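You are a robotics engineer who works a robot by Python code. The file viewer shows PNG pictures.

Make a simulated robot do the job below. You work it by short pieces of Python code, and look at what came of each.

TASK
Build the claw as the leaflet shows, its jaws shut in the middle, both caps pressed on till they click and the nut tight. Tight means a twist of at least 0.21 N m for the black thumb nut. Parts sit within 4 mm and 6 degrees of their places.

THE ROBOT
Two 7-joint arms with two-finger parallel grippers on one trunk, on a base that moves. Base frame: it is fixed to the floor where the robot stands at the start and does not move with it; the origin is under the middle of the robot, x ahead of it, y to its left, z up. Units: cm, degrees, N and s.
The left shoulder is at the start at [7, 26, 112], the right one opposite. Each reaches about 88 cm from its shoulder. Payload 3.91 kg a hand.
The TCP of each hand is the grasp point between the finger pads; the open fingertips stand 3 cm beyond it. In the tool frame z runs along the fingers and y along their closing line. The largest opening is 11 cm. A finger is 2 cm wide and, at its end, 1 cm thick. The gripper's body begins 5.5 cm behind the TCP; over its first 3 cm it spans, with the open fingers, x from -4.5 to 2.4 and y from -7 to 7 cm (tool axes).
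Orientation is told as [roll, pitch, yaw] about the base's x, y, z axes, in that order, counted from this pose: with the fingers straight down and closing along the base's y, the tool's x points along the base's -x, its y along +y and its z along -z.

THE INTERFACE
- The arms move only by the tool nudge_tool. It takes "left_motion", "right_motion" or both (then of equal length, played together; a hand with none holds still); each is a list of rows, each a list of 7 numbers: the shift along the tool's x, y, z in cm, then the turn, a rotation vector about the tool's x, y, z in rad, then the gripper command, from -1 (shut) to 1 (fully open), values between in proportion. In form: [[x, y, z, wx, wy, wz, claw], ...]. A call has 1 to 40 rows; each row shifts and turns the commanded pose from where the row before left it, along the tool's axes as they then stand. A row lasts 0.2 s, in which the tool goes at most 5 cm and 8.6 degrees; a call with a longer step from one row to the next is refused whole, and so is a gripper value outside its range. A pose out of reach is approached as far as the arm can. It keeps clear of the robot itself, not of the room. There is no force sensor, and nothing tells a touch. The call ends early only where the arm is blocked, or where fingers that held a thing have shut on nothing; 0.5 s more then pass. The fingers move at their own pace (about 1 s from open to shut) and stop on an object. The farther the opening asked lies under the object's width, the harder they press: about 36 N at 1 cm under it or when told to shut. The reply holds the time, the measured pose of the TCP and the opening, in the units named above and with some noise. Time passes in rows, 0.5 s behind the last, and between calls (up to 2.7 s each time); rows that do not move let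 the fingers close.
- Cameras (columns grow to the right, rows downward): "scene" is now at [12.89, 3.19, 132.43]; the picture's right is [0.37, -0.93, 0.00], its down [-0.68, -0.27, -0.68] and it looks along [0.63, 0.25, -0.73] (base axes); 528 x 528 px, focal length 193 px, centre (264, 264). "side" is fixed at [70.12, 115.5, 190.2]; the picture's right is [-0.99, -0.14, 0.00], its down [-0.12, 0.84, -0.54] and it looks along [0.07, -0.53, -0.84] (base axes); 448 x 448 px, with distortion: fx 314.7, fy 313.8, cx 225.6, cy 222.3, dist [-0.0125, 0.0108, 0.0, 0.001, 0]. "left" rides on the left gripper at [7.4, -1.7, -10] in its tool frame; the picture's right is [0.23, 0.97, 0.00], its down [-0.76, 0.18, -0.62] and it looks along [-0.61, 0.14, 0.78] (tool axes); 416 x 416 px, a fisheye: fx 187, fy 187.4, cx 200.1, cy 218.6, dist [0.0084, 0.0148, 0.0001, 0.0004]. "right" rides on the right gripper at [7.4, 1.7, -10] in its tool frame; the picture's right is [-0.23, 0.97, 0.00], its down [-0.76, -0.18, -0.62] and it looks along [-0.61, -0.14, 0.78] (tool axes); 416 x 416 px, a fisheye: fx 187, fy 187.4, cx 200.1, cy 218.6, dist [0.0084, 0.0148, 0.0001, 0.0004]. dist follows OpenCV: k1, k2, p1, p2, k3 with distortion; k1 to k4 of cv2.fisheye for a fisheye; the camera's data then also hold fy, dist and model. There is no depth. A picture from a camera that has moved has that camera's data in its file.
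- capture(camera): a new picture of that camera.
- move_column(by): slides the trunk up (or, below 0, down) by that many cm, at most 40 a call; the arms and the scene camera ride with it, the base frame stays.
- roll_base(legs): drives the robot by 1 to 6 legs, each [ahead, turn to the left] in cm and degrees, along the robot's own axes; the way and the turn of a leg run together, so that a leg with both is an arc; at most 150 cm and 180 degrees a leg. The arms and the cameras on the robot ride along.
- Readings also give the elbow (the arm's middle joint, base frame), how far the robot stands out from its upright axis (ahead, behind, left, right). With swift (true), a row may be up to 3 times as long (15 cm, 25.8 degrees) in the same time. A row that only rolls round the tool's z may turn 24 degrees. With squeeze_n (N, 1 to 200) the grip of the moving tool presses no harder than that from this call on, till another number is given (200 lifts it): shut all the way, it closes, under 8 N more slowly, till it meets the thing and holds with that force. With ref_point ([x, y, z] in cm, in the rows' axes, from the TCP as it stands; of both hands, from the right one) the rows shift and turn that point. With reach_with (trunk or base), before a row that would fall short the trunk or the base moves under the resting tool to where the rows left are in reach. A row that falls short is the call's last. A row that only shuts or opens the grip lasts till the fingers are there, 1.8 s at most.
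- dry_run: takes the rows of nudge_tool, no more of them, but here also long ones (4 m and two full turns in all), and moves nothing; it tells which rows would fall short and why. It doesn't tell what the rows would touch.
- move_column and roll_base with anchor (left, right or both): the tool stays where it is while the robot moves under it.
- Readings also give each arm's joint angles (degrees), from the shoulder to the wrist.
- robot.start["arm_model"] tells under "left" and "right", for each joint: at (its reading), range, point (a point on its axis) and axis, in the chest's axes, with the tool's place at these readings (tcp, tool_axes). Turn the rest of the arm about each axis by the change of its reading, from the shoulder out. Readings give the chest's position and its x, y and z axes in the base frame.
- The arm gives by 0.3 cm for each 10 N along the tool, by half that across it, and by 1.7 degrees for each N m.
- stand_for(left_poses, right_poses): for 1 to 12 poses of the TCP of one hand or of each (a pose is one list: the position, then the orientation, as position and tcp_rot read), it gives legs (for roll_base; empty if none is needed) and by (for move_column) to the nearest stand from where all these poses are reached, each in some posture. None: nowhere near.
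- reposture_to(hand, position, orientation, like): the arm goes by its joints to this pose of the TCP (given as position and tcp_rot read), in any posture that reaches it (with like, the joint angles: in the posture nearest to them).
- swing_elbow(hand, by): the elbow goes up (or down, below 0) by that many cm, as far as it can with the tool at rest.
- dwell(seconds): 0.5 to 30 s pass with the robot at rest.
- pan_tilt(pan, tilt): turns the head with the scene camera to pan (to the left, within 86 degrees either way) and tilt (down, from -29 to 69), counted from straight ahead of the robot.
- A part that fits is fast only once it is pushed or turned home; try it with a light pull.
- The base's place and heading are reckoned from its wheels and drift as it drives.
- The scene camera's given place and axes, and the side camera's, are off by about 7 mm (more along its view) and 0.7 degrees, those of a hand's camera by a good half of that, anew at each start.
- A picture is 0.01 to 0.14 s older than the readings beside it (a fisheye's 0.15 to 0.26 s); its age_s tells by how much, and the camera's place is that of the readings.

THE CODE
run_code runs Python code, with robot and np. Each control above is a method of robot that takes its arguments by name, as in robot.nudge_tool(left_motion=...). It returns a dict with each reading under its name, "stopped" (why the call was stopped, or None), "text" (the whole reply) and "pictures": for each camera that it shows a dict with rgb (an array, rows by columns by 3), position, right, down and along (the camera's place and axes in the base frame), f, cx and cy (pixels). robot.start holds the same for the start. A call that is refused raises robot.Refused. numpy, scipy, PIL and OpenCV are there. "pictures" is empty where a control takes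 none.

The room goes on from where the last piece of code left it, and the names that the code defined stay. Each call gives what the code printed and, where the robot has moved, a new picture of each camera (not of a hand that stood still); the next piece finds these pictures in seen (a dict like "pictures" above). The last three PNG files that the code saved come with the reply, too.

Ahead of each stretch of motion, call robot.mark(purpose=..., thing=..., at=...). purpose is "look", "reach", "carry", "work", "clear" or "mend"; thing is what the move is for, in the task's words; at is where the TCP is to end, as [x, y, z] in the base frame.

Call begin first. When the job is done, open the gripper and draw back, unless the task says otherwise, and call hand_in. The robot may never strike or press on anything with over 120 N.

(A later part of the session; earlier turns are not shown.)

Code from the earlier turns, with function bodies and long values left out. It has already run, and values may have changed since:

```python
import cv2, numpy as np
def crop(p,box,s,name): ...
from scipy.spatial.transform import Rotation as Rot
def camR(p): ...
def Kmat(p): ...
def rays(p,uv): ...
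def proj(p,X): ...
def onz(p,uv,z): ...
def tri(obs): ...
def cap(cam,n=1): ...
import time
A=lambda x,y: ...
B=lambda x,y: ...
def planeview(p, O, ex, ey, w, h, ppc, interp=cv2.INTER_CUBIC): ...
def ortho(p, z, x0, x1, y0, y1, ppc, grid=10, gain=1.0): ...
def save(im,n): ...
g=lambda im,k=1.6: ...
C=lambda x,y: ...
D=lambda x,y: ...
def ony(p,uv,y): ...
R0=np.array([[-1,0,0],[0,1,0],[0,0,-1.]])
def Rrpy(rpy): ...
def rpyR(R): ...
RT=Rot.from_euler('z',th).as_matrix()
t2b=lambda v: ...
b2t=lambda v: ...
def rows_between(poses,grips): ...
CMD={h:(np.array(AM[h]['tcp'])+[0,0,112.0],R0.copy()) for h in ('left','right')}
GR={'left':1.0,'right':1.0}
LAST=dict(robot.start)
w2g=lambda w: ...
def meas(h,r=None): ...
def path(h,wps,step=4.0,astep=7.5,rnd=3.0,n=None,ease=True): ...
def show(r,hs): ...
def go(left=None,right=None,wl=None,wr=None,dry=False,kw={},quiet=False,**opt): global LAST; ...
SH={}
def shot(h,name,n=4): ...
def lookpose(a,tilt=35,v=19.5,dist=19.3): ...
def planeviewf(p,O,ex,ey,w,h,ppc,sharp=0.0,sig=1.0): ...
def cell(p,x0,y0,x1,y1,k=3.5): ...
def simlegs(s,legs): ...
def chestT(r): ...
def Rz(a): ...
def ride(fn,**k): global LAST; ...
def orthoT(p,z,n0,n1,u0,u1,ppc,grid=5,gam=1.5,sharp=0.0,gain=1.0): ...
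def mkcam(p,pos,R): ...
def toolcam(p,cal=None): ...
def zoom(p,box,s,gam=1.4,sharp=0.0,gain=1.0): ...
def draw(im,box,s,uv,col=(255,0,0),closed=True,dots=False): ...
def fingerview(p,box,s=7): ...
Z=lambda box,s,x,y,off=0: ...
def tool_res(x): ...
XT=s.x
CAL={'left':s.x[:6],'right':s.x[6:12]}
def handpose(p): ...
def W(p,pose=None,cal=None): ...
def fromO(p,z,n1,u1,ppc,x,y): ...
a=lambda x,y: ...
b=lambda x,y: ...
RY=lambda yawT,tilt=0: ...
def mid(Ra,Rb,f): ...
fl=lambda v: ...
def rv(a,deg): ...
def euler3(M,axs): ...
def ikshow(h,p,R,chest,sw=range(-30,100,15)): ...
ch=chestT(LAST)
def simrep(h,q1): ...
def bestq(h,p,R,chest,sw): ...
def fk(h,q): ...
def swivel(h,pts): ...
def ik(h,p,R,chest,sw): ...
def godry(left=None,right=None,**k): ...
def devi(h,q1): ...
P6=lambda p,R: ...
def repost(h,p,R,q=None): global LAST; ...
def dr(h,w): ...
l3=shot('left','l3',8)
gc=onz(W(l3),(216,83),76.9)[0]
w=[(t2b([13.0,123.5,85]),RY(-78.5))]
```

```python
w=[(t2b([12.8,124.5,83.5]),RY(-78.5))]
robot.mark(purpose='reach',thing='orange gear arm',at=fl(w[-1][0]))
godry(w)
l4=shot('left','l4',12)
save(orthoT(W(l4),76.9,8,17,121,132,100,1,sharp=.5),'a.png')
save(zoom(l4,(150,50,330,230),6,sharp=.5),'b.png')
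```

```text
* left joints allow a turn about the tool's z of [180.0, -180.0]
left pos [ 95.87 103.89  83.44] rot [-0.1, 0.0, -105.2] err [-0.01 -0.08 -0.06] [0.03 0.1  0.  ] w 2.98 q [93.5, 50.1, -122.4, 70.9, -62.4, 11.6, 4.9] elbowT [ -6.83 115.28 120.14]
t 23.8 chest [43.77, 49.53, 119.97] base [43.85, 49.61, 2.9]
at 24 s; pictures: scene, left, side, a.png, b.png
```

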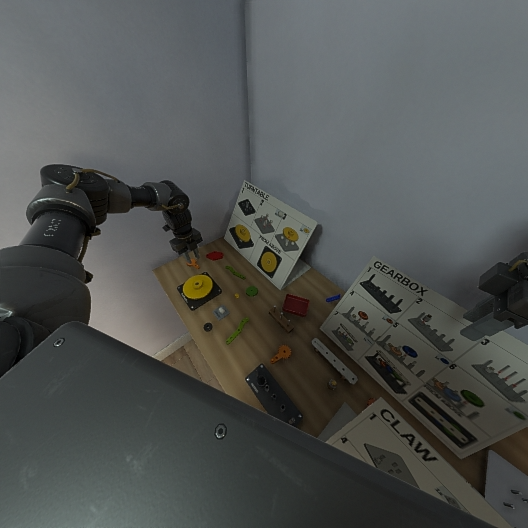

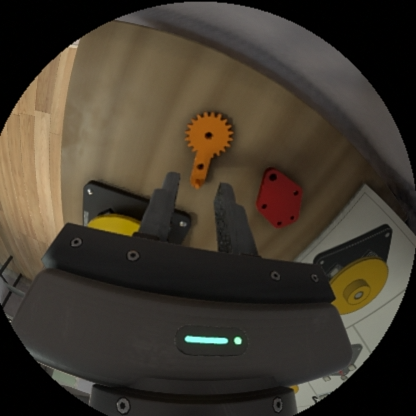

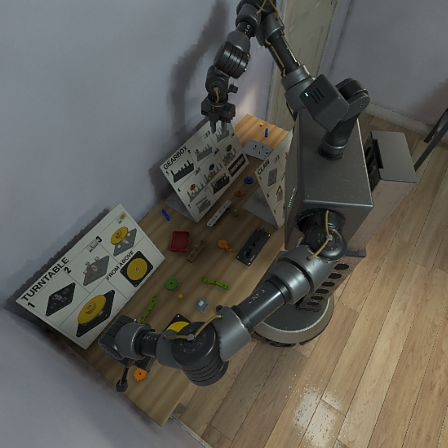

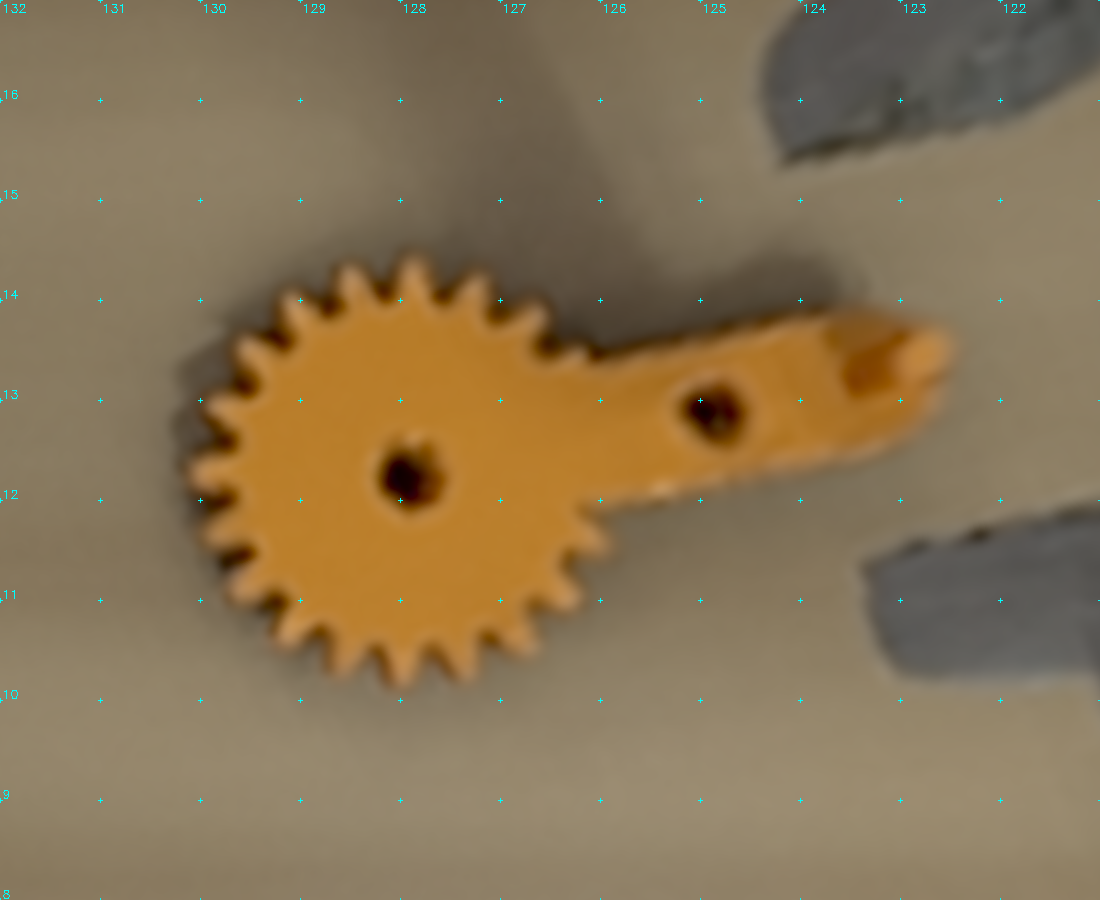

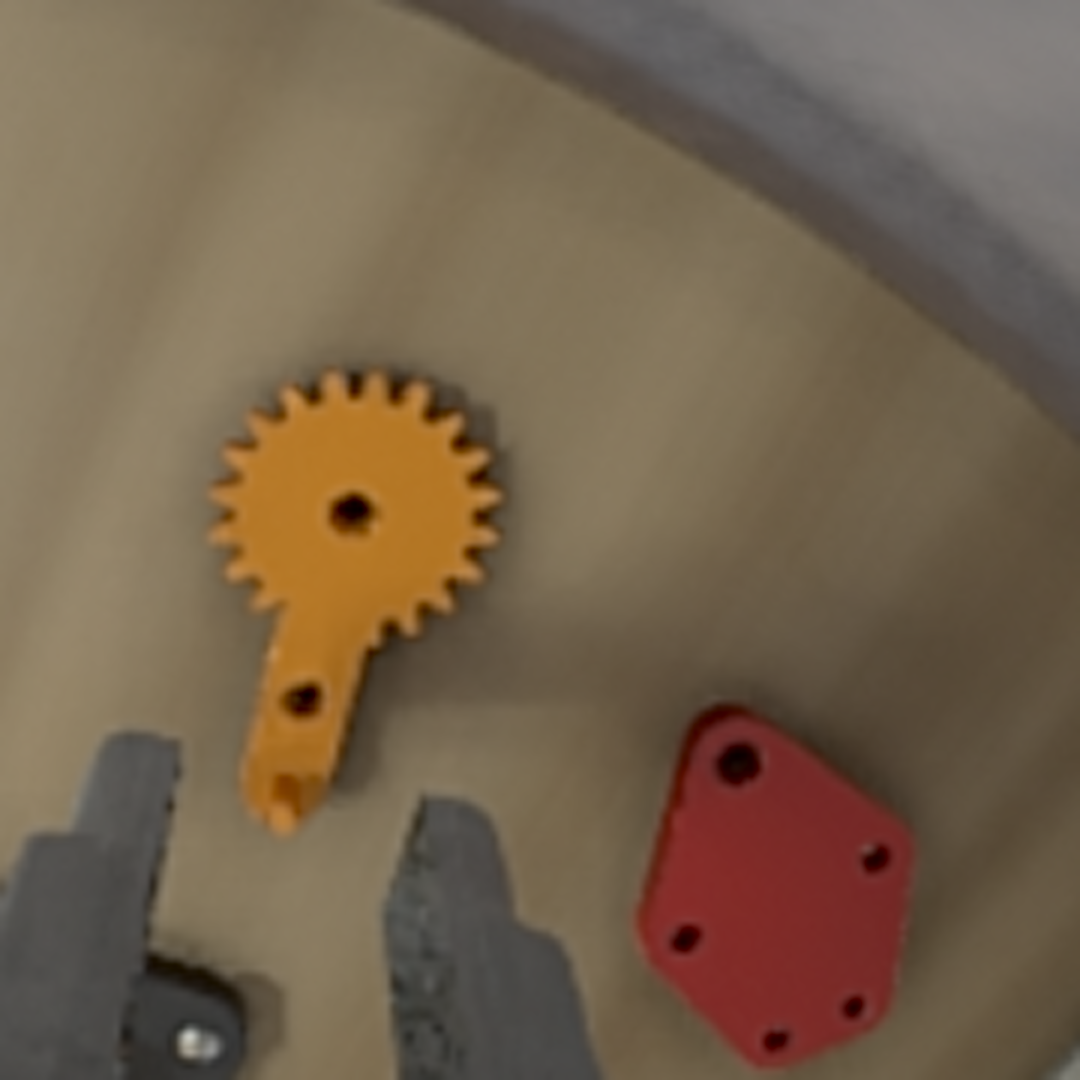

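```python
src=r'''
import scipy.sparse as sp
from scipy.sparse.linalg import splu
SS=2
def seg(x,y,a,b):
    dx,dy=b[0]-a[0],b[1]-a[1];t=np.clip(((x-a[0])*dx+(y-a[1])*dy)/(dx*dx+dy*dy),0,1)
    return np.hypot(x-a[0]-t*dx,y-a[1]-t*dy)
def hull(x,y,pts):
    d=np.min([seg(x,y,pts[i-1],pts[i]) for i in range(len(pts))],0)
    ins=np.all([(pts[i][0]-pts[i-1][0])*(y-pts[i-1][1])-(pts[i][1]-pts[i-1][1])*(x-pts[i-1][0])>0 for i in range(len(pts))],0)
    return np.where(ins,-d,d)
def holes(d,x,y,hs):
    for hx,hy,r in hs: d=np.maximum(d,r-np.hypot(x-hx,y-hy))
    return d
def solid(name,pose,f,z0,z1,c,rad,nl=5,off=None):
    return dict(name=name,t=pose[0],R=pose[1],f=f,zs=np.linspace(z1,z0,nl),off=np.zeros(nl) if off is None else off,c=c,rad=rad)
def pin(name,pose,px,py,r,z0,z1,ch=0.0,chh=None):
    chh=chh or max(ch,.05)
    s=solid(name,pose,lambda x,y:np.hypot(x-px,y-py)-r,z0,z1,(px,py),r)
    s['zs']=np.r_[z1,z1-chh/2,np.linspace(z1-chh,z0,10)];s['off']=np.r_[ch,ch/2,np.zeros(10)];return s
def fingermask(p,dil=3):
    c=toolcam(p);m=np.zeros((416,416),np.uint8);w=p['w']/2+.04
    for sg in (-1,1):
        for (z0,z1,t0,t1) in ((3.05,1,1.0,1.0),(1,-2,1.55,1.6),(-2,-5.5,1.6,1.8)):
            q=proj(c,[[x,sg*(w+k*t),z] for x in(-1,0,1) for k in(0,1) for z,t in((z0,t0),(z1,t1))])
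            cv2.fillConvexPoly(m,cv2.convexHull(np.round(q).astype(np.int32)),1)
    q=proj(c,[[2.35,y,-5.45] for y in np.linspace(-5.7,5.7,20)]+[[2.35,5.7,-11],[2.35,0,-11],[2.35,-5.7,-11]])
    cv2.fillPoly(m,[np.round(q).astype(np.int32)],1)
    yy,xx=np.mgrid[:416,:416];m[np.hypot(xx-200.1,yy-218.6)>213]=1
    return cv2.dilate(m,cv2.getStructuringElement(cv2.MORPH_ELLIPSE,(2*dil+1,2*dil+1)))>0
PSF=dict(sig=.6,amt=.5,sig2=1.3,sigc=1.0)
class View:
    def __init__(s,p,cam,solids,use=None,band=3,grid=10,extra=None,dil=3):
        pts=[]
        for so in solids:
            if use and not any(so['name'].startswith(u) for u in use): continue
            for z in so['zs'][[0,-1]]:
                a=np.linspace(0,2*np.pi,16);pts.append(so['t']+np.c_[so['c'][0]+so['rad']*np.cos(a),so['c'][1]+so['rad']*np.sin(a),a*0+z]@so['R'].T)
        q=proj(cam,np.vstack(pts));x0,y0=np.maximum(q.min(0)-6,0).astype(int);x1,y1=np.minimum(q.max(0)+7,416).astype(int)
        s.box=(x0,y0,x1,y1);s.h,s.w=y1-y0,x1-x0;s.p=p;s.use=use;s.band=band;s.grid=grid
        u,v=np.meshgrid(x0+(np.arange(s.w*SS)+.5)/SS-.5,y0+(np.arange(s.h*SS)+.5)/SS-.5)
        s.D=rays(mkcam(p,np.zeros(3),np.eye(3)),np.c_[u.ravel(),v.ravel()])
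        s.I=cv2.cvtColor(p['rgbf'][y0:y1,x0:x1].astype(np.float32),cv2.COLOR_RGB2YCrCb).astype(float)
        m=fingermask(p,dil)
        if extra is not None: m=m|extra
        s.ok=~m[y0:y1,x0:x1]
    def render(s,cam,solids):
        T=np.ones(len(s.D));out={};Rc=camR(cam)
        for so in solids:
            o=so['R'].T@(cam['position']-so['t']);d=s.D@(so['R'].T@Rc).T;dz=np.minimum(d[:,2],-.05);kx=d[:,0]/dz;ky=d[:,1]/dz
            zm=(so['zs'][0]+so['zs'][-1])/2;hh=abs(so['zs'][0]-zm)
            i=np.nonzero(np.hypot(o[0]+(zm-o[2])*kx-so['c'][0],o[1]+(zm-o[2])*ky-so['c'][1])<so['rad']+.3+hh*np.hypot(kx,ky))[0]
            kx=kx[i];ky=ky[i];dl=abs(zm-o[2])*np.sqrt(1+kx*kx+ky*ky)/187/SS
            ds=[so['f'](o[0]+(z-o[2])*kx,o[1]+(z-o[2])*ky)+f for z,f in zip(so['zs'],so['off'])]
            ct=np.clip(.5-ds[0]/dl/1.5,0,1);cs=np.clip(.5-np.min(ds,0)/dl/1.5,0,1)
            for k,c in (('_t',ct),('_s',cs-ct)):
                out.setdefault(so['name']+k,np.zeros(len(T)))[i]+=T[i]*c
            T[i]*=1-cs
        out['bg']=T
        return {k:v.reshape(s.h,SS,s.w,SS).mean((1,3)) for k,v in out.items()}
    def blur(s,L,psf):
        Y={};Cc={}
        for k,v in L.items():
            b=cv2.GaussianBlur(v,(7,7),psf['sig']);Y[k]=(b+psf['amt']*(b-cv2.GaussianBlur(b,(11,11),psf['sig2'])))[s.sel]
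            Cc[k]=cv2.GaussianBlur(v,(9,9),psf['sigc'])[s.sel]
        return Y,Cc
    def setup(s,cam,solids,psf,lam=.35):
        L=s.render(cam,solids);e=np.zeros((s.h,s.w),bool);K=cv2.getStructuringElement(cv2.MORPH_ELLIPSE,(2*s.band+1,)*2)
        for k,v in L.items():
            if k=='bg' or (s.use and not any(k.startswith(u) for u in s.use)): continue
            e|=(cv2.dilate(v,K)-cv2.erode(v,K))>.4
        s.sel=e&s.ok;yy,xx=np.nonzero(s.sel);n=len(yy);G=s.grid;gw=s.w//G+2
        fx=xx/G;fy=yy/G;ix=fx.astype(int);iy=fy.astype(int);fx-=ix;fy-=iy
        B=sp.csr_matrix((np.r_[(1-fx)*(1-fy),fx*(1-fy),(1-fx)*fy,fx*fy],(np.tile(np.arange(n),4),np.r_[iy*gw+ix,iy*gw+ix+1,(iy+1)*gw+ix,(iy+1)*gw+ix+1])))
        Y,Cc=s.blur(L,psf);I=s.I[s.sel];s.lev=[];s.sys=[];res=[];wt=np.ones(n);s.pred=np.zeros((n,3))
        for Wc,chs in ((Y,[0]),(Cc,[1,2])):
            blocks={};reg=[]
            for k,v in Wc.items():
                act=np.nonzero(B.T@np.abs(v)>.05)[0];blocks[k]=sp.hstack([np.ones((n,1)),B[:,act]]).tocsr()
                reg+=[1e-3]+[lam*(3 if k.endswith('_t') else 1)]*len(act)
            A0=sp.hstack([sp.diags(Wc[k])@blocks[k] for k in Wc]).tocsr();mu=I[:,chs].mean(0)
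            for it in range(3 if chs==[0] else 1):
                if it: wt=1/np.sqrt(1+(r0[:,0]/5)**2)
                A=sp.diags(wt)@A0;lu=splu((A.T@A+sp.diags(np.array(reg)**2+1e-4)).tocsc())
                x=lu.solve(A.T@(wt[:,None]*(I[:,chs]-mu)));r0=A0@x+mu-I[:,chs]
            lev={};j=0
            for k in Wc: m=blocks[k].shape[1];lev[k]=blocks[k]@x[j:j+m];j+=m
            s.lev.append(lev);s.sys.append((A,lu));res.append((r0*wt[:,None]).T.ravel());s.pred[:,chs]=A0@x+mu
        s.wt=wt;s.base=s.model(L,psf);s.rms=np.sqrt(np.mean((s.pred-I)**2,0));s.L=L
        return np.concatenate(res)
    def model(s,L,psf):
        return [sum(Wc[k][:,None]*lev[k] for k in Wc) for Wc,lev in zip(s.blur(L,psf),s.lev)]
    def deriv(s,cam,solids,psf):
        out=[]
        for m,b,(A,lu) in zip(s.model(s.render(cam,solids),psf),s.base,s.sys):
            d=(m-b)*s.wt[:,None];out.append((d-A@lu.solve(A.T@d)).T.ravel())
        return np.concatenate(out)
class Rec(dict):
    def __init__(s,d): super().__init__(d);s.used=set()
    def __getitem__(s,k): s.used.add(k);return super().__getitem__(k)
def fit(specs,P,free,iters=8,noise=8.0,verbose=True,prior=None):
    # specs: (picture, builder(P)->(cam,solids), view options); free: name->prior sigma
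    P={**PSF,**P};P0={**P,**(prior or {})};names=list(free);sg=np.array([free[k] for k in names])
    for it in range(iters):
        views=[View(p,*b(P),**o) for p,b,o in specs]
        H=np.diag(1/sg**2);gr=np.array([P[k]-P0[k] for k in names])/sg**2
        for V,(p,b,o) in zip(views,specs):
            Q=Rec(P);cs=b(Q);r=V.setup(*cs,{k:Q[k] for k in PSF})/noise;idx=[];J=[]
            for j,k in enumerate(names):
                if k not in Q.used: continue
                eps=.03 if k.split('.')[-1] in('a','rx','ry','rz','ph') else .003
                Q2={**P,k:P[k]+eps};J.append(V.deriv(*b(Q2),Q2)/eps/noise);idx.append(j)
            if not idx: continue
            J=np.array(J);H[np.ix_(idx,idx)]+=J@J.T;gr[idx]+=J@r
        d=-np.linalg.solve(H,gr);sd=np.sqrt(np.diag(np.linalg.inv(H)))
        for k,x in zip(names,d): P[k]+=x
        if np.all(np.abs(d)<.3*sd): break
    if verbose: print('it',it,'last %.1f'%np.abs(d/sd).max(),'rms',[np.round(V.rms,1).tolist() for V in views]);print('  '+'  '.join('%s=%.3f(%.3f)'%(k,P[k],s_) for k,s_ in zip(names,sd)))
    return P,views
def outline(so,k=0):
    r=so['rad']+.2;n=int(2*r/.01) if r<1 else int(2*r/.02);v=np.linspace(-r,r,n);x,y=np.meshgrid(v+so['c'][0],v+so['c'][1])
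    cs,_=cv2.findContours((so['f'](x,y)+so['off'][k]<(v[1]-v[0])/2).astype(np.uint8),cv2.RETR_LIST,cv2.CHAIN_APPROX_NONE)
    return [so['t']+np.c_[v[c[::2,0,0]]+so['c'][0],v[c[::2,0,1]]+so['c'][1],np.full(len(c[::2]),so['zs'][k])]@so['R'].T for c in cs]
def overlay(p,cam,solids,box,s=8,bottom=False,gam=1.4,gain=1.0):
    im=zoom(p,box,s,gam=gam,gain=gain)
    for so in solids:
        for c in outline(so): draw(im,np.array(box),s,proj(cam,c),(0,255,255))
        if bottom or so['rad']<.5:
            for c in outline(so,-1): draw(im,np.array(box),s,proj(cam,c),(255,0,255))
    return im
def cmp(V,s=6):
    I=V.I.copy();I[V.sel]=V.pred
    f=lambda X:g(np.clip(cv2.resize(cv2.cvtColor(X.astype(np.float32),cv2.COLOR_YCrCb2RGB),None,fx=s,fy=s,interpolation=cv2.INTER_CUBIC),0,255),1.4)
    d=cv2.resize(np.clip(128+6*(V.I-I)[...,0],0,255).astype(np.uint8),None,fx=s,fy=s,interpolation=cv2.INTER_NEAREST)
    return np.hstack([f(V.I),f(I),np.dstack([d]*3)])
def hcat(ims):
    H=max(i.shape[0] for i in ims);return np.hstack([np.pad(i,((0,H-i.shape[0]),(0,4),(0,0))) for i in ims])
def vcat(ims):
    H=max(i.shape[1] for i in ims);return np.vstack([np.pad(i,((0,4),(0,H-i.shape[1]),(0,0))) for i in ims])
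def pose(P,n):
    R=Rz(P[n+'.a'])
    if n+'.rx' in P: R=R@Rot.from_rotvec(np.radians([P[n+'.rx'],P[n+'.ry'],0])).as_matrix()
    return np.array([P[n+'.x'],P[n+'.y'],P[n+'.z'] if n+'.z' in P else P['tz']]),R
def gear(P,ps,n='G'):
    rt,rr,w0,w1,ph,aw,L,hr,h2,T,pr,pl=[P['g_'+k] for k in('rt','rr','w0','w1','.ph','aw','L','hr','h2','T','pr','pl')]
    def f(x,y):
        r=np.hypot(x,y);a=(np.arctan2(y,x)-np.radians(ph)+np.pi/20)%(np.pi/10)-np.pi/20
        tx=r*np.cos(a);ty=np.abs(r*np.sin(a));k=(w0-w1)/(rt-rr)
        d=np.minimum(r-rr,np.maximum(tx-rt,(ty-w1-k*(rt-tx))/np.sqrt(1+k*k)))
        return holes(np.minimum(d,seg(x,y,(0,0),(L,0))-aw),x,y,[(0,0,hr),(h2,0,hr)])
    return [pin(n+'pin',ps,L,0,pr,T,T+pl,P['g_ch'],.15),solid(n+'b',ps,f,0,T,(1.5,0),3.8)]
def cover(P,ps,n='C'):
    gy,lx,ly,sx,m,T,hr,sr=[P[k] for k in('gy','lx','ly','sx','c_m','c_T','c_hr','c_sr')]
    pts=[(sx,0),(0,-gy),(lx,-ly),(lx,ly),(0,gy)]
    f=lambda x,y:holes(hull(x,y,pts)-m,x,y,[(*pts[0],sr)]+[(*q,hr) for q in pts[1:]])
    return [solid(n+'b',ps,f,0,T,(.3,0),4.4)]
def WT(p,P=None,n=None):
    # camera in the table frame, with optional pose corrections of the hand
    if isinstance(p,str): n=n or p;p=SH[p]
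    t,R=handpose(p);t=b2t(t);R=RT.T@R;cal=None
    if P is not None:
        if n+'.x' in P:
            t=t+[P[n+'.x'],P[n+'.y'],P[n+'.z']];R=Rot.from_rotvec(np.radians([P[n+'.rx'],P[n+'.ry'],P[n+'.rz']])).as_matrix()@R
        h=p['hand']
        if h+'.x' in P: cal=np.array([P[h+'.'+k] for k in K6])
    return W(p,(t,R),cal)
K6=('x','y','z','rx','ry','rz')
def addview(P,F,n,st=.04,sr=.08):
    for k in K6: P.setdefault(n+'.'+k,0.0);F[n+'.'+k]=sr if k[0]=='r' else st
'''
exec(src)
SHP=dict(g_rt=2.2,g_rr=1.78,g_w0=.22,g_w1=.06,g_aw=.7,g_L=4.7,g_hr=.28,g_h2=3.15,g_T=.6,g_pr=.25,g_pl=.9,g_ch=.05,gy=2.0,lx=3.4,ly=.9,sx=-3.0,c_m=.8,c_T=.5,c_hr=.28,c_sr=.36);SHP['g_.ph']=4.5
P1={**SHP,'tz':76.3,'G.x':12.23,'G.y':127.9,'G.a':-78.6,'C.x':22.3,'C.y':125.3,'C.a':-36}
t=time.time()
sp1=[(l4,lambda P:(WT('l4',P),gear(P,pose(P,'G'))),{}),(l4,lambda P:(WT('l4',P),cover(P,pose(P,'C'))),{})]
F={'G.x':1,'G.y':1,'G.a':5,'C.x':1,'C.y':1,'C.a':5}
P1,V=fit(sp1,P1,F)
F.update({k:.1 for k in SHP});F['g_.ph']=2;F.update({k:.5 for k in PSF})
P1,V=fit(sp1,P1,F);print(time.time()-t)
save(vcat([cmp(v,5) for v in V]),'a.png')
save(hcat([overlay(l4,*b(P1),v.box) for (p,b,o),v in zip(sp1,V)]),'b.png')
```

```text
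it 6 last 0.3 rms [[7.0, 1.4, 1.9], [2.9, 1.1, 0.4]]
  G.x=12.237(0.003)  G.y=127.902(0.003)  G.a=-78.120(0.054)  C.x=22.327(0.008)  C.y=125.369(0.008)  C.a=-36.386(0.172)
it 5 last 0.2 rms [[4.7, 1.0, 1.3], [1.9, 0.6, 0.3]]
  G.x=12.249(0.009)  G.y=127.900(0.012)  G.a=-78.413(0.094)  C.x=22.287(0.027)  C.y=125.379(0.015)  C.a=-36.396(0.176)  g_rt=2.130(0.011)  g_rr=1.731(0.009)  g_w0=0.184(0.006)  g_w1=0.076(0.008)  g_aw=0.708(0.006)  g_L=4.708(0.034)  g_hr=0.320(0.005)  g_h2=3.093(0.017)  g_T=0.620(0.062)  g_pr=0.327(0.026)  g_pl=1.011(0.056)  g_ch=0.072(0.029)  gy=1.988(0.014)  lx=3.360(0.028)  ly=0.863(0.024)  sx=-3.044(0.020)  c_m=0.821(0.015)  c_T=0.631(0.037)  c_hr=0.298(0.012)  c_sr=0.418(0.013)  g_.ph=4.733(0.126)  sig=0.746(0.051)  amt=0.501(0.196)  sig2=1.570(0.408)  sigc=1.229(0.056)
4.213143348693848
at 24 s; pictures: a.png, b.png
```

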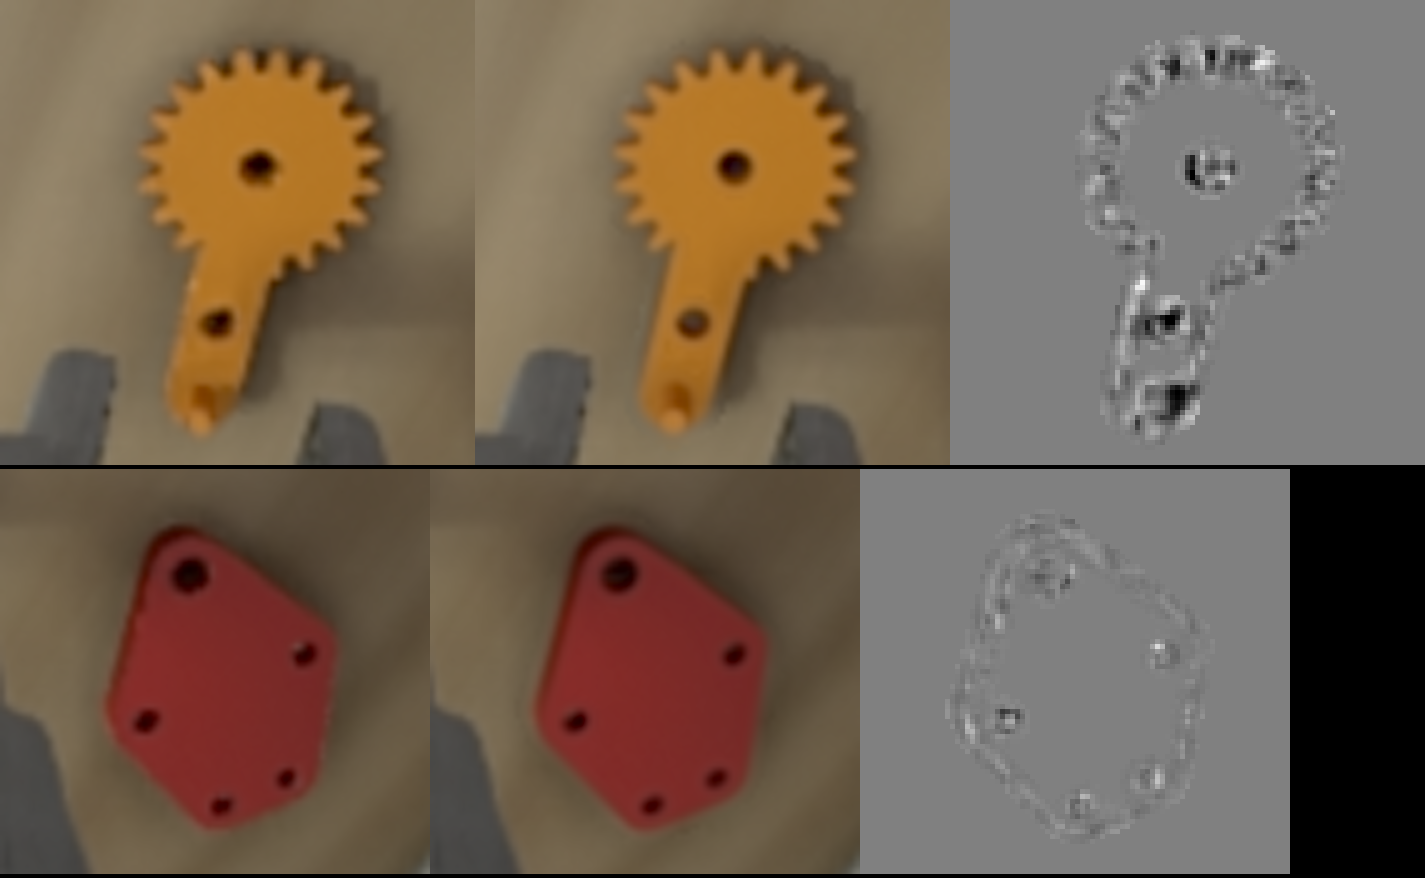

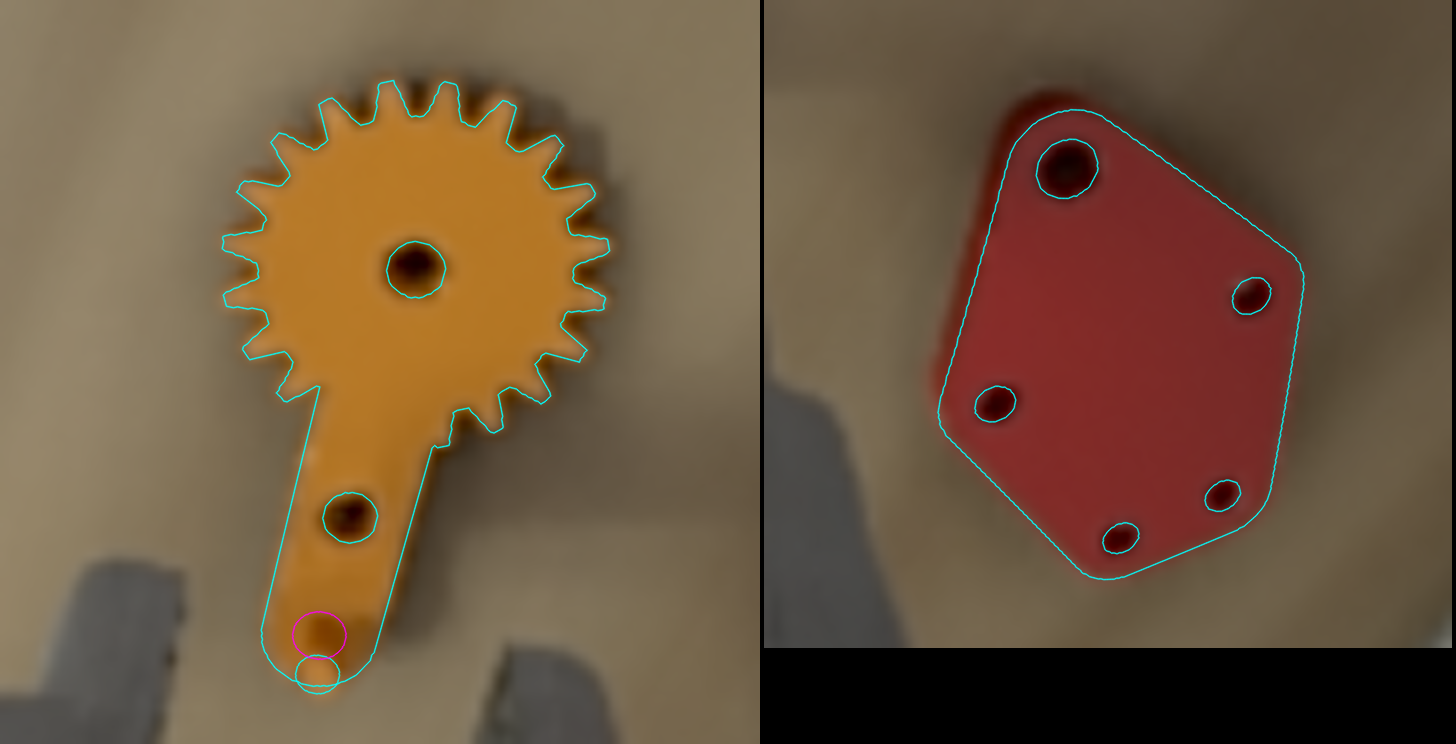

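```python
src2=src[src.index('def fit('):src.index('def outline(')].replace('prior=None):','prior=None,extra=None):').replace("        d=-np.linalg.solve","""        if extra:
            r=extra(P);J=np.array([(extra({**P,k:P[k]+1e-4})-r)/1e-4 for k in names]);H+=J@J.T;gr+=J@r
        d=-np.linalg.solve""")
exec(src2)
TK=['left.'+k for k in K6]+['right.'+k for k in K6]+['t_'+k for k in('ins','hw','tz','sx','sz','s1','s2')]
toolx=lambda P:tool_res(np.array([P[k] for k in TK]))
def jawpts(P,s):
    # origin: hole for the gear's pin; x towards the hole for the link's pin; s=+1 left jaw
    return [(P['j_x0'],s*P['j_y0']),(0,0),(P['j_x2'],0),(P['j_x3'],s*P['j_y3']),(P['j_x4'],s*P['j_y4'])]
def jaw(P,ps,s,n='J'):
    pts=jawpts(P,s);w,hr,T=P['j_w'],P['j_hr'],P['j_T']
    f=lambda x,y:holes(np.min([seg(x,y,pts[i],pts[i+1]) for i in range(4)],0)-w,x,y,[(*q,hr) for q in pts])
    return [solid(n+'b',ps,f,0,T,(3.3,0),5.9)]
def capm(P,ps,n='K'): return [pin(n+'b',ps,0,0,P['k_r'],0,P['k_h'],.03)]
P1.update(dict(zip(TK,XT)))
P1.update({'j_x0':-1.5,'j_y0':0,'j_x2':3.55,'j_x3':6.8,'j_y3':-1.2,'j_x4':8.25,'j_y4':-.75,'j_w':.7,'j_hr':.3,'j_T':.6,'J.x':24.9,'J.y':107.2,'J.a':108,'K.x':18,'K.y':100,'k_r':.75,'k_h':1.2})
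mk=lambda n,f,o={}:(SH[n],(lambda P:(WT(n,P),f(P))),o)
fG=lambda P:gear(P,pose(P,'G'));fC=lambda P:cover(P,pose(P,'C'));fJ=lambda P:jaw(P,pose(P,'J'),1);fK=lambda P:capm(P,(np.array([P['K.x'],P['K.y'],P['tz']]),np.eye(3)))
P1,V=fit([mk('l2',fJ),mk('l2',fK)],P1,{'J.x':1,'J.y':1,'J.a':5,'K.x':1,'K.y':1},iters=12)
specs=[mk(n,f) for n in('l1','l2','l3','l4') for f in(fG,fC)]+[mk(n,f) for n in('l1','l2','l3') for f in(fJ,fK)]
F={k:1 for k in('G.x','G.y','G.a','C.x','C.y','C.a','J.x','J.y','J.a','K.x','K.y','tz')};F.update({k:10 for k in TK})
for n in('l1','l2','l3','l4'): addview(P1,F,n)
P1,V=fit(specs,P1,F,extra=toolx)
F.update({k:.1 for k in list(SHP)+[k for k in P1 if k[:2] in('j_','k_')]});F['g_.ph']=2;F.update({k:.3 for k in PSF})
zero={k:0 for k in F if k[0]=='l' and k[1].isdigit()}
P1,V=fit(specs,P1,F,extra=toolx,prior=zero)
ims=[overlay(p,*b(P1),v.box,5) for (p,b,o),v in zip(specs,V)]
save(vcat([hcat(ims[:4]),hcat(ims[4:8]),hcat(ims[8:12])]),'b.png')
```

```text
it 4 last 0.2 rms [[3.5, 0.3, 1.3], [2.6, 0.3, 0.9]]
  J.x=25.131(0.018)  J.y=107.441(0.016)  J.a=109.173(0.200)  K.x=18.330(0.029)  K.y=100.407(0.023)
it 7 last 0.9 rms [[6.1, 0.7, 1.5], [2.3, 0.8, 0.4], [5.3, 0.6, 1.3], [2.9, 0.9, 0.5], [4.6, 0.8, 1.2], [5.2, 0.7, 0.6], [4.7, 1.0, 1.3], [1.9, 0.6, 0.3], [3.0, 0.3, 1.0], [3.1, 0.3, 0.7], [3.6, 0.3, 1.3], [2.6, 0.4, 1.2], [4.1, 0.4, 1.3], [2.5, 0.3, 1.0]]
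  G.x=12.226(0.020)  G.y=127.759(0.018)  G.a=-78.373(0.088)  C.x=22.286(0.024)  C.y=125.223(0.021)  C.a=-36.238(0.143)  J.x=25.147(0.036)  J.y=107.366(0.024)  J.a=109.250(0.134)  K.x=18.310(0.041)  K.y=100.277(0.029)  tz=76.511(0.061)  left.x=-0.244(0.023)  left.y=0.257(0.012)  left.z=-0.075(0.058)  left.rx=0.091(0.028)  left.ry=-0.233(0.037)  left.rz=-0.509(0.057)  right.x=-0.101(0.029)  right.y=0.169(0.027)  right.z=-0.133(0.061)  right.rx=0.201(0.090)  right.ry=-0.540(0.143)  right.rz=-0.130(0.113)  t_ins=0.057(0.014)  t_hw=0.930(0.012)  t_tz=2.805(0.069)  t_sx=2.327(0.036)  t_sz=-6.499(0.064)  t_s1=2.512(0.018)  t_s2=4.578(0.032)  l1.x=0.016(0.029)  l1.y=0.099(0.028)  l1.z=-0.072(0.027)  l1.rx=0.048(0.049)  l1.ry=0.071(0.059)  l1.rz=-0.028(0.049)  l2.x=-0.086(0.025)  l2.y=-0.013(0.026)  l2.z=0.067(0.025)  l2.rx=-0.024(0.052)  l2.ry=0.041(0.056)  l2.rz=-0.061(0.049)  l3.x=0.076(0.024)  l3.y=-0.022(0.027)  l3.z=-0.034(0.029)  l3.rx=-0.147(0.060)  l3.ry=-0.128(0.057)  l3.rz=0.160(0.052)  l4.x=-0.043(0.018)  l4.y=-0.094(0.022)  l4.z=0.048(0.028)  l4.rx=-0.039(0.076)  l4.ry=-0.013(0.067)  l4.rz=-0.084(0.057)
it 6 last 0.3 rms [[5.4, 0.6, 1.3], [2.1, 0.8, 0.4], [4.5, 0.5, 1.1], [2.7, 0.8, 0.5], [4.1, 0.8, 1.1], [5.2, 0.7, 0.6], [4.8, 0.9, 1.3], [1.9, 0.7, 0.3], [2.8, 0.3, 0.9], [2.5, 0.3, 0.7], [3.0, 0.3, 1.1], [2.4, 0.3, 1.0], [3.7, 0.5, 1.1], [2.6, 0.3, 0.9]]
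  G.x=12.242(0.018)  G.y=127.817(0.016)  G.a=-78.267(0.099)  C.x=22.425(0.026)  C.y=125.264(0.020)  C.a=-36.122(0.136)  J.x=25.241(0.042)  J.y=107.330(0.032)  J.a=109.215(0.308)  K.x=18.429(0.043)  K.y=100.116(0.038)  tz=76.233(0.066)  left.x=-0.226(0.023)  left.y=0.243(0.012)  left.z=-0.061(0.057)  left.rx=0.073(0.025)  left.ry=-0.217(0.034)  left.rz=-0.546(0.053)  right.x=-0.082(0.028)  right.y=0.183(0.027)  right.z=-0.116(0.059)  right.rx=0.222(0.090)  right.ry=-0.550(0.143)  right.rz=-0.106(0.113)  t_ins=0.068(0.014)  t_hw=0.932(0.012)  t_tz=2.853(0.068)  t_sx=2.321(0.035)  t_sz=-6.465(0.062)  t_s1=2.525(0.018)  t_s2=4.602(0.032)  l1.x=0.010(0.028)  l1.y=0.022(0.031)  l1.z=-0.070(0.028)  l1.rx=-0.014(0.044)  l1.ry=0.036(0.057)  l1.rz=-0.083(0.049)  l2.x=-0.083(0.024)  l2.y=-0.046(0.026)  l2.z=0.068(0.024)  l2.rx=-0.030(0.045)  l2.ry=0.027(0.055)  l2.rz=-0.082(0.047)  l3.x=0.100(0.023)  l3.y=-0.033(0.027)  l3.z=-0.017(0.030)  l3.rx=-0.087(0.059)  l3.ry=-0.125(0.053)  l3.rz=0.189(0.050)  l4.x=-0.027(0.017)  l4.y=-0.029(0.022)  l4.z=0.016(0.028)  l4.rx=-0.024(0.076)  l4.ry=0.051(0.070)  l4.rz=-0.016(0.059)  g_rt=2.148(0.008)  g_rr=1.747(0.006)  g_w0=0.188(0.005)  g_w1=0.077(0.006)  g_aw=0.717(0.004)  g_L=4.750(0.015)  g_hr=0.328(0.004)  g_h2=3.160(0.010)  g_T=0.699(0.023)  g_pr=0.366(0.017)  g_pl=1.034(0.034)  g_ch=0.115(0.026)  gy=2.009(0.011)  lx=3.390(0.018)  ly=0.891(0.013)  sx=-3.100(0.016)  c_m=0.814(0.010)  c_T=0.673(0.022)  c_hr=0.300(0.009)  c_sr=0.421(0.010)  g_.ph=4.756(0.097)  j_x0=-1.582(0.029)  j_y0=-0.007(0.027)  j_x2=3.559(0.030)  j_x3=6.772(0.028)  j_y3=-1.241(0.033)  j_x4=8.261(0.028)  j_y4=-0.724(0.039)  j_w=0.690(0.010)  j_hr=0.327(0.010)  j_T=0.686(0.030)  k_r=0.758(0.010)  k_h=1.158(0.044)  sig=0.626(0.022)  amt=0.517(0.093)  sig2=1.700(0.226)  sigc=1.154(0.034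)
at 24 s; pictures: b.png
```

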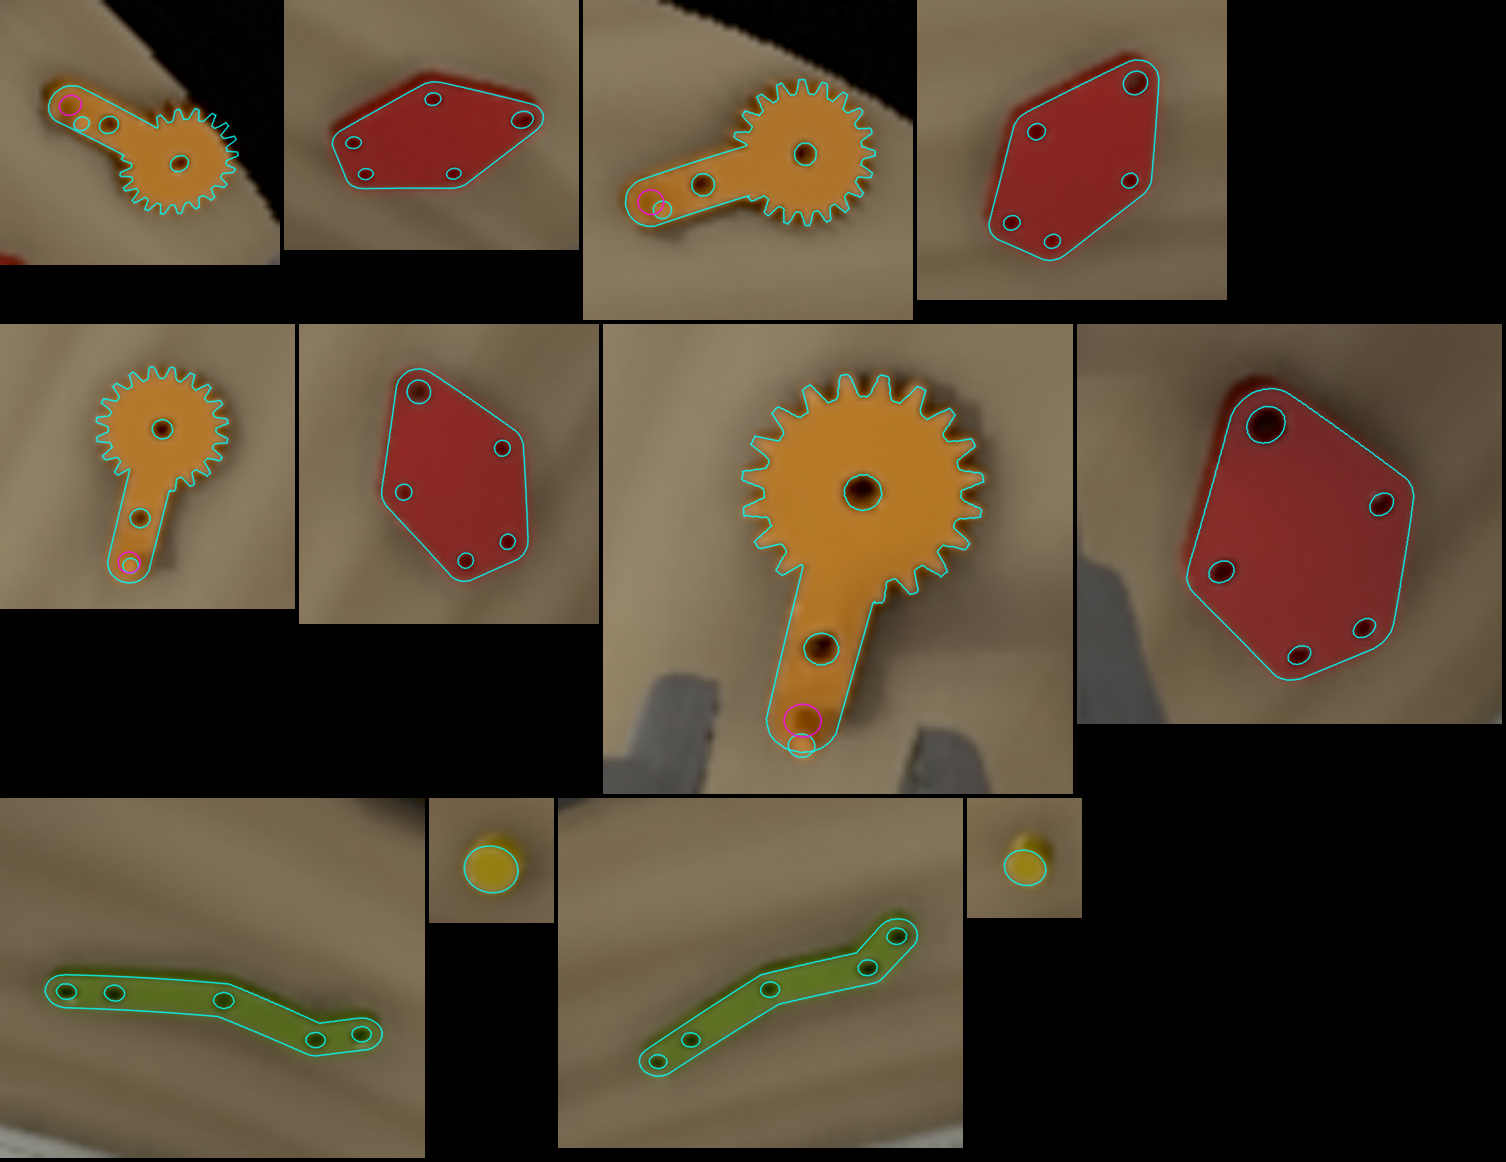

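```python
def setcal(P):
    for h in CAL: CAL[h]=np.array([P[h+'.'+k] for k in K6])
setcal(P1)
SHP={k:P1[k] for k in P1 if k in SHP or k[:2] in('j_','k_')};SHP['g_pr']=.28;SHP['g_ch']=.06
PSF={k:P1[k] for k in PSF}
TZ=76.25
RTy=lambda yaw,tilt=0:Rrpy([0,tilt,yaw])
def actual(n,P=None):
    t,R=handpose(SH[n]);t=b2t(t);R=RT.T@R
    if P is not None and n+'.x' in P:
        t=t+[P[n+'.x'],P[n+'.y'],P[n+'.z']];R=Rot.from_rotvec(np.radians([P[n+'.rx'],P[n+'.ry'],P[n+'.rz']])).as_matrix()@R
    return t,R
def yawof(R): return rpyR(R)[2]
def tocmd(n,P,t,yaw,tilt=0):
    # commanded pose that should bring the real hand to (t,yaw), given picture n
    ta,Ra=actual(n,P);tc,Rc=SH[n]['cmd']
    dy=(yawof(RT.T@Rc)-yawof(Ra)+180)%360-180
    return tc+RT@(np.asarray(t)-ta),RY(yaw+dy,tilt)
def grip(h,w,sq=None,quiet=False):
    global LAST
    k={} if sq is None else dict(squeeze_n=sq)
    GR[h]=w2g(w);r=robot.nudge_tool(**{h+'_motion':[[0,0,0,0,0,0,GR[h]]]},**k);LAST=r
    if not quiet: show(r,[h])
    return r
t_,R_=pose(P1,'G');tg=t_+R_@[3.7,0,0];tg[2]=TZ+3.15
w=tocmd('l4',P1,tg,P1['G.a']);print(tg,b2t(w[0]))
robot.mark(purpose='reach',thing='orange gear arm',at=fl(w[0]))
godry([w],step=2.0)
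l5=shot('left','l5',8)
P2=dict(P1);F={};addview(P2,F,'l5',.1,.15)
P2,V=fit([mk('l5',fG),mk('l5',fC)],P2,F)
ta,Ra=actual('l5',P2);print('gear in tool',Ra.T@(t_-ta),P1['G.a']-yawof(Ra),ta)
save(overlay(l5,WT('l5',P2),fG(P2),(140,90,270,230),7),'a.png')
```

```text
[ 12.99 124.19  79.4 ] [ 12.97 124.29  79.46]
  * left joints allow a turn about the tool's z of [180.0, -180.0]
left pos [ 95.97 103.75  79.41] rot [0.0, 0.0, -105.2] err [ 0.04  0.04 -0.05] [ 0.    0.   -0.14] w 2.98 q [88.0, 48.4, -122.0, 67.4, -58.2, 11.0, 4.5] elbowT [ -5.8  114.98 117.37]
t 25.1 chest [43.77, 49.58, 119.97] base [43.85, 49.61, 2.9]
it 7 last 4.7 rms [[6.7, 1.4, 1.8], [2.4, 0.8, 0.4]]
  l5.x=0.019(0.004)  l5.y=-0.174(0.007)  l5.z=0.117(0.015)  l5.rx=0.124(0.115)  l5.ry=0.241(0.074)  l5.rz=-0.190(0.035)
gear in tool [3.71 0.02 3.3 ] 0.30187871455606796 [ 12.97 124.17  79.52]
at 25 s; pictures: scene, left, side, a.png
```

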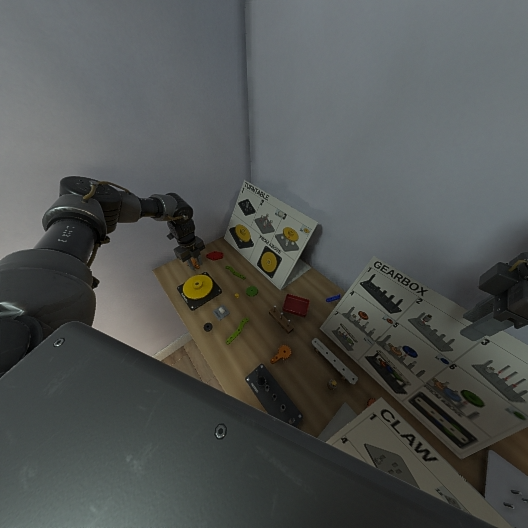

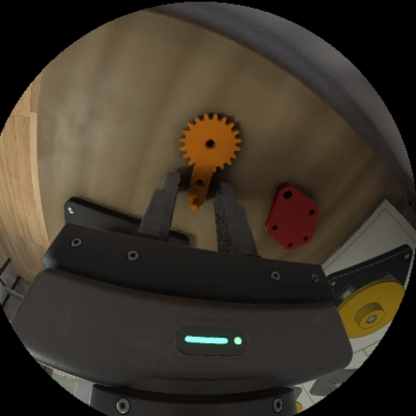

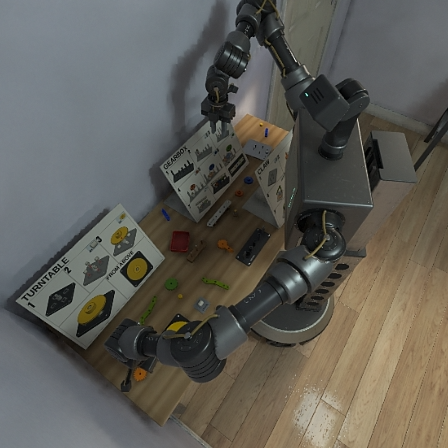

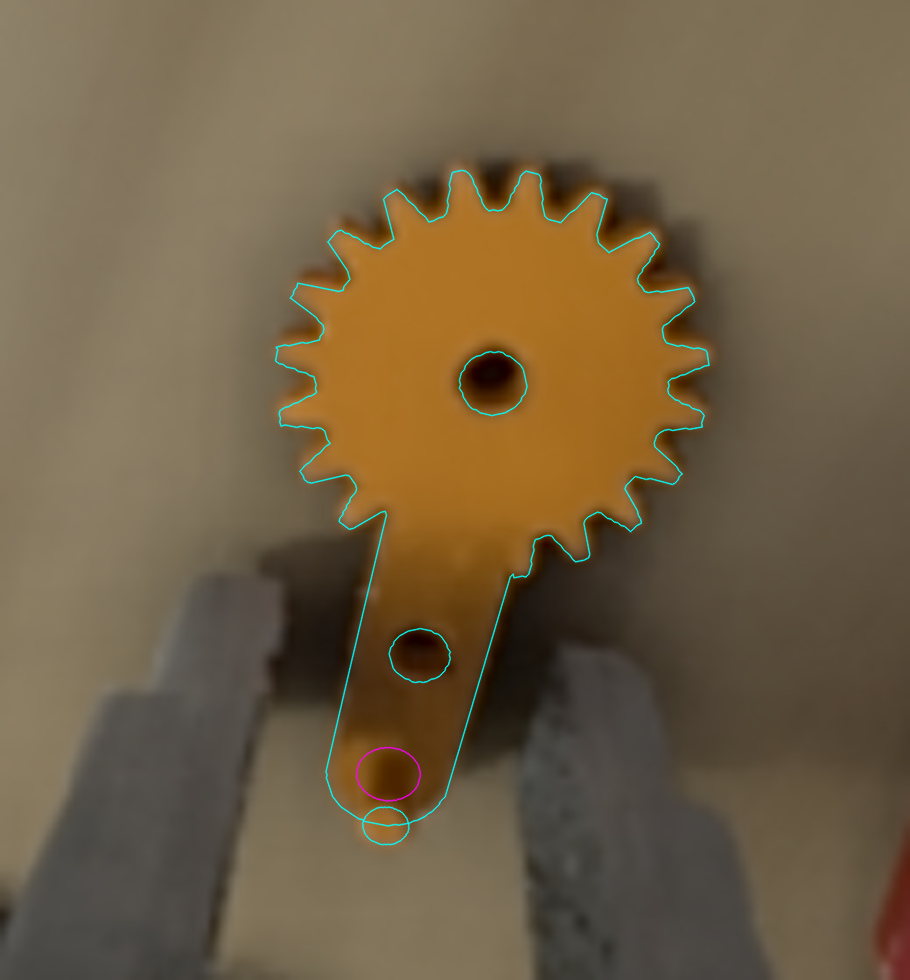

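```python
def rows(h,rs,**k):
    global LAST
    out=[]
    for r_ in rs:
        r_=list(r_)
        if len(r_)==7: GR[h]=r_[6]
        out.append([float(x) for x in r_[:6]]+[float(GR[h])])
        p,R=CMD[h];CMD[h]=(p+R@np.array(r_[:3],float),R@Rot.from_rotvec(r_[3:6]).as_matrix())
    r=robot.nudge_tool(**{h+'_motion':out},**k);LAST=r;show(r,[h]);return r
rows('left',[[0,0,.2,0,0,0,-1],[0,0,0,0,0,0,-1]],squeeze_n=20)
l6=shot('left','l6',8)
def held(P,n):
    # pose of a held part in the tool frame; a is relative to the hand's heading
    R=R0@Rz(P[n+'.a'])@Rot.from_rotvec(np.radians([P[n+'.rx'],P[n+'.ry'],0])).as_matrix()
    return np.array([P[n+'.x'],P[n+'.y'],P[n+'.z']]),R
def TC(n,P):
    p=SH[n];h=p['hand'];return toolcam(p,np.array([P[h+'.'+k] for k in K6]) if h+'.x' in P else None)
mkh=lambda n,f,o={}:(SH[n],(lambda P:(TC(n,P),f(P))),o)
HG={**SHP,'H.x':3.7,'H.y':0,'H.z':3.1,'H.a':0,'H.rx':0,'H.ry':0}
FH={'H.x':.3,'H.y':.3,'H.z':.2,'H.a':3,'H.rx':1,'H.ry':1}
fHG=lambda P:gear(P,held(P,'H'))
HG,V=fit([mkh('l6',fHG)],HG,FH,iters=20)
save(overlay(l6,TC('l6',HG),fHG(HG),(140,90,270,230),7),'a.png')
```

```text
* left joints allow a turn about the tool's z of [180.0, -180.0]
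left pos [ 95.89 103.66  79.29] rot [-0.1, 0.0, -105.2] err [-0.04 -0.05  0.03] [ 0.03  0.1  -0.14] w 1.45 q [87.8, 48.3, -121.9, 67.4, -58.1, 10.9, 4.5] elbowT [ -5.83 114.98 117.42]
t 26.0 chest [43.78, 49.57, 119.97] base [43.85, 49.61, 2.9]
it 5 last 0.2 rms [[5.1, 1.4, 1.7]]
  H.x=3.744(0.007)  H.y=-0.013(0.005)  H.z=2.969(0.018)  H.a=0.070(0.061)  H.rx=0.543(0.294)  H.ry=0.498(0.262)
at 26 s; pictures: scene, left, side, a.png
```

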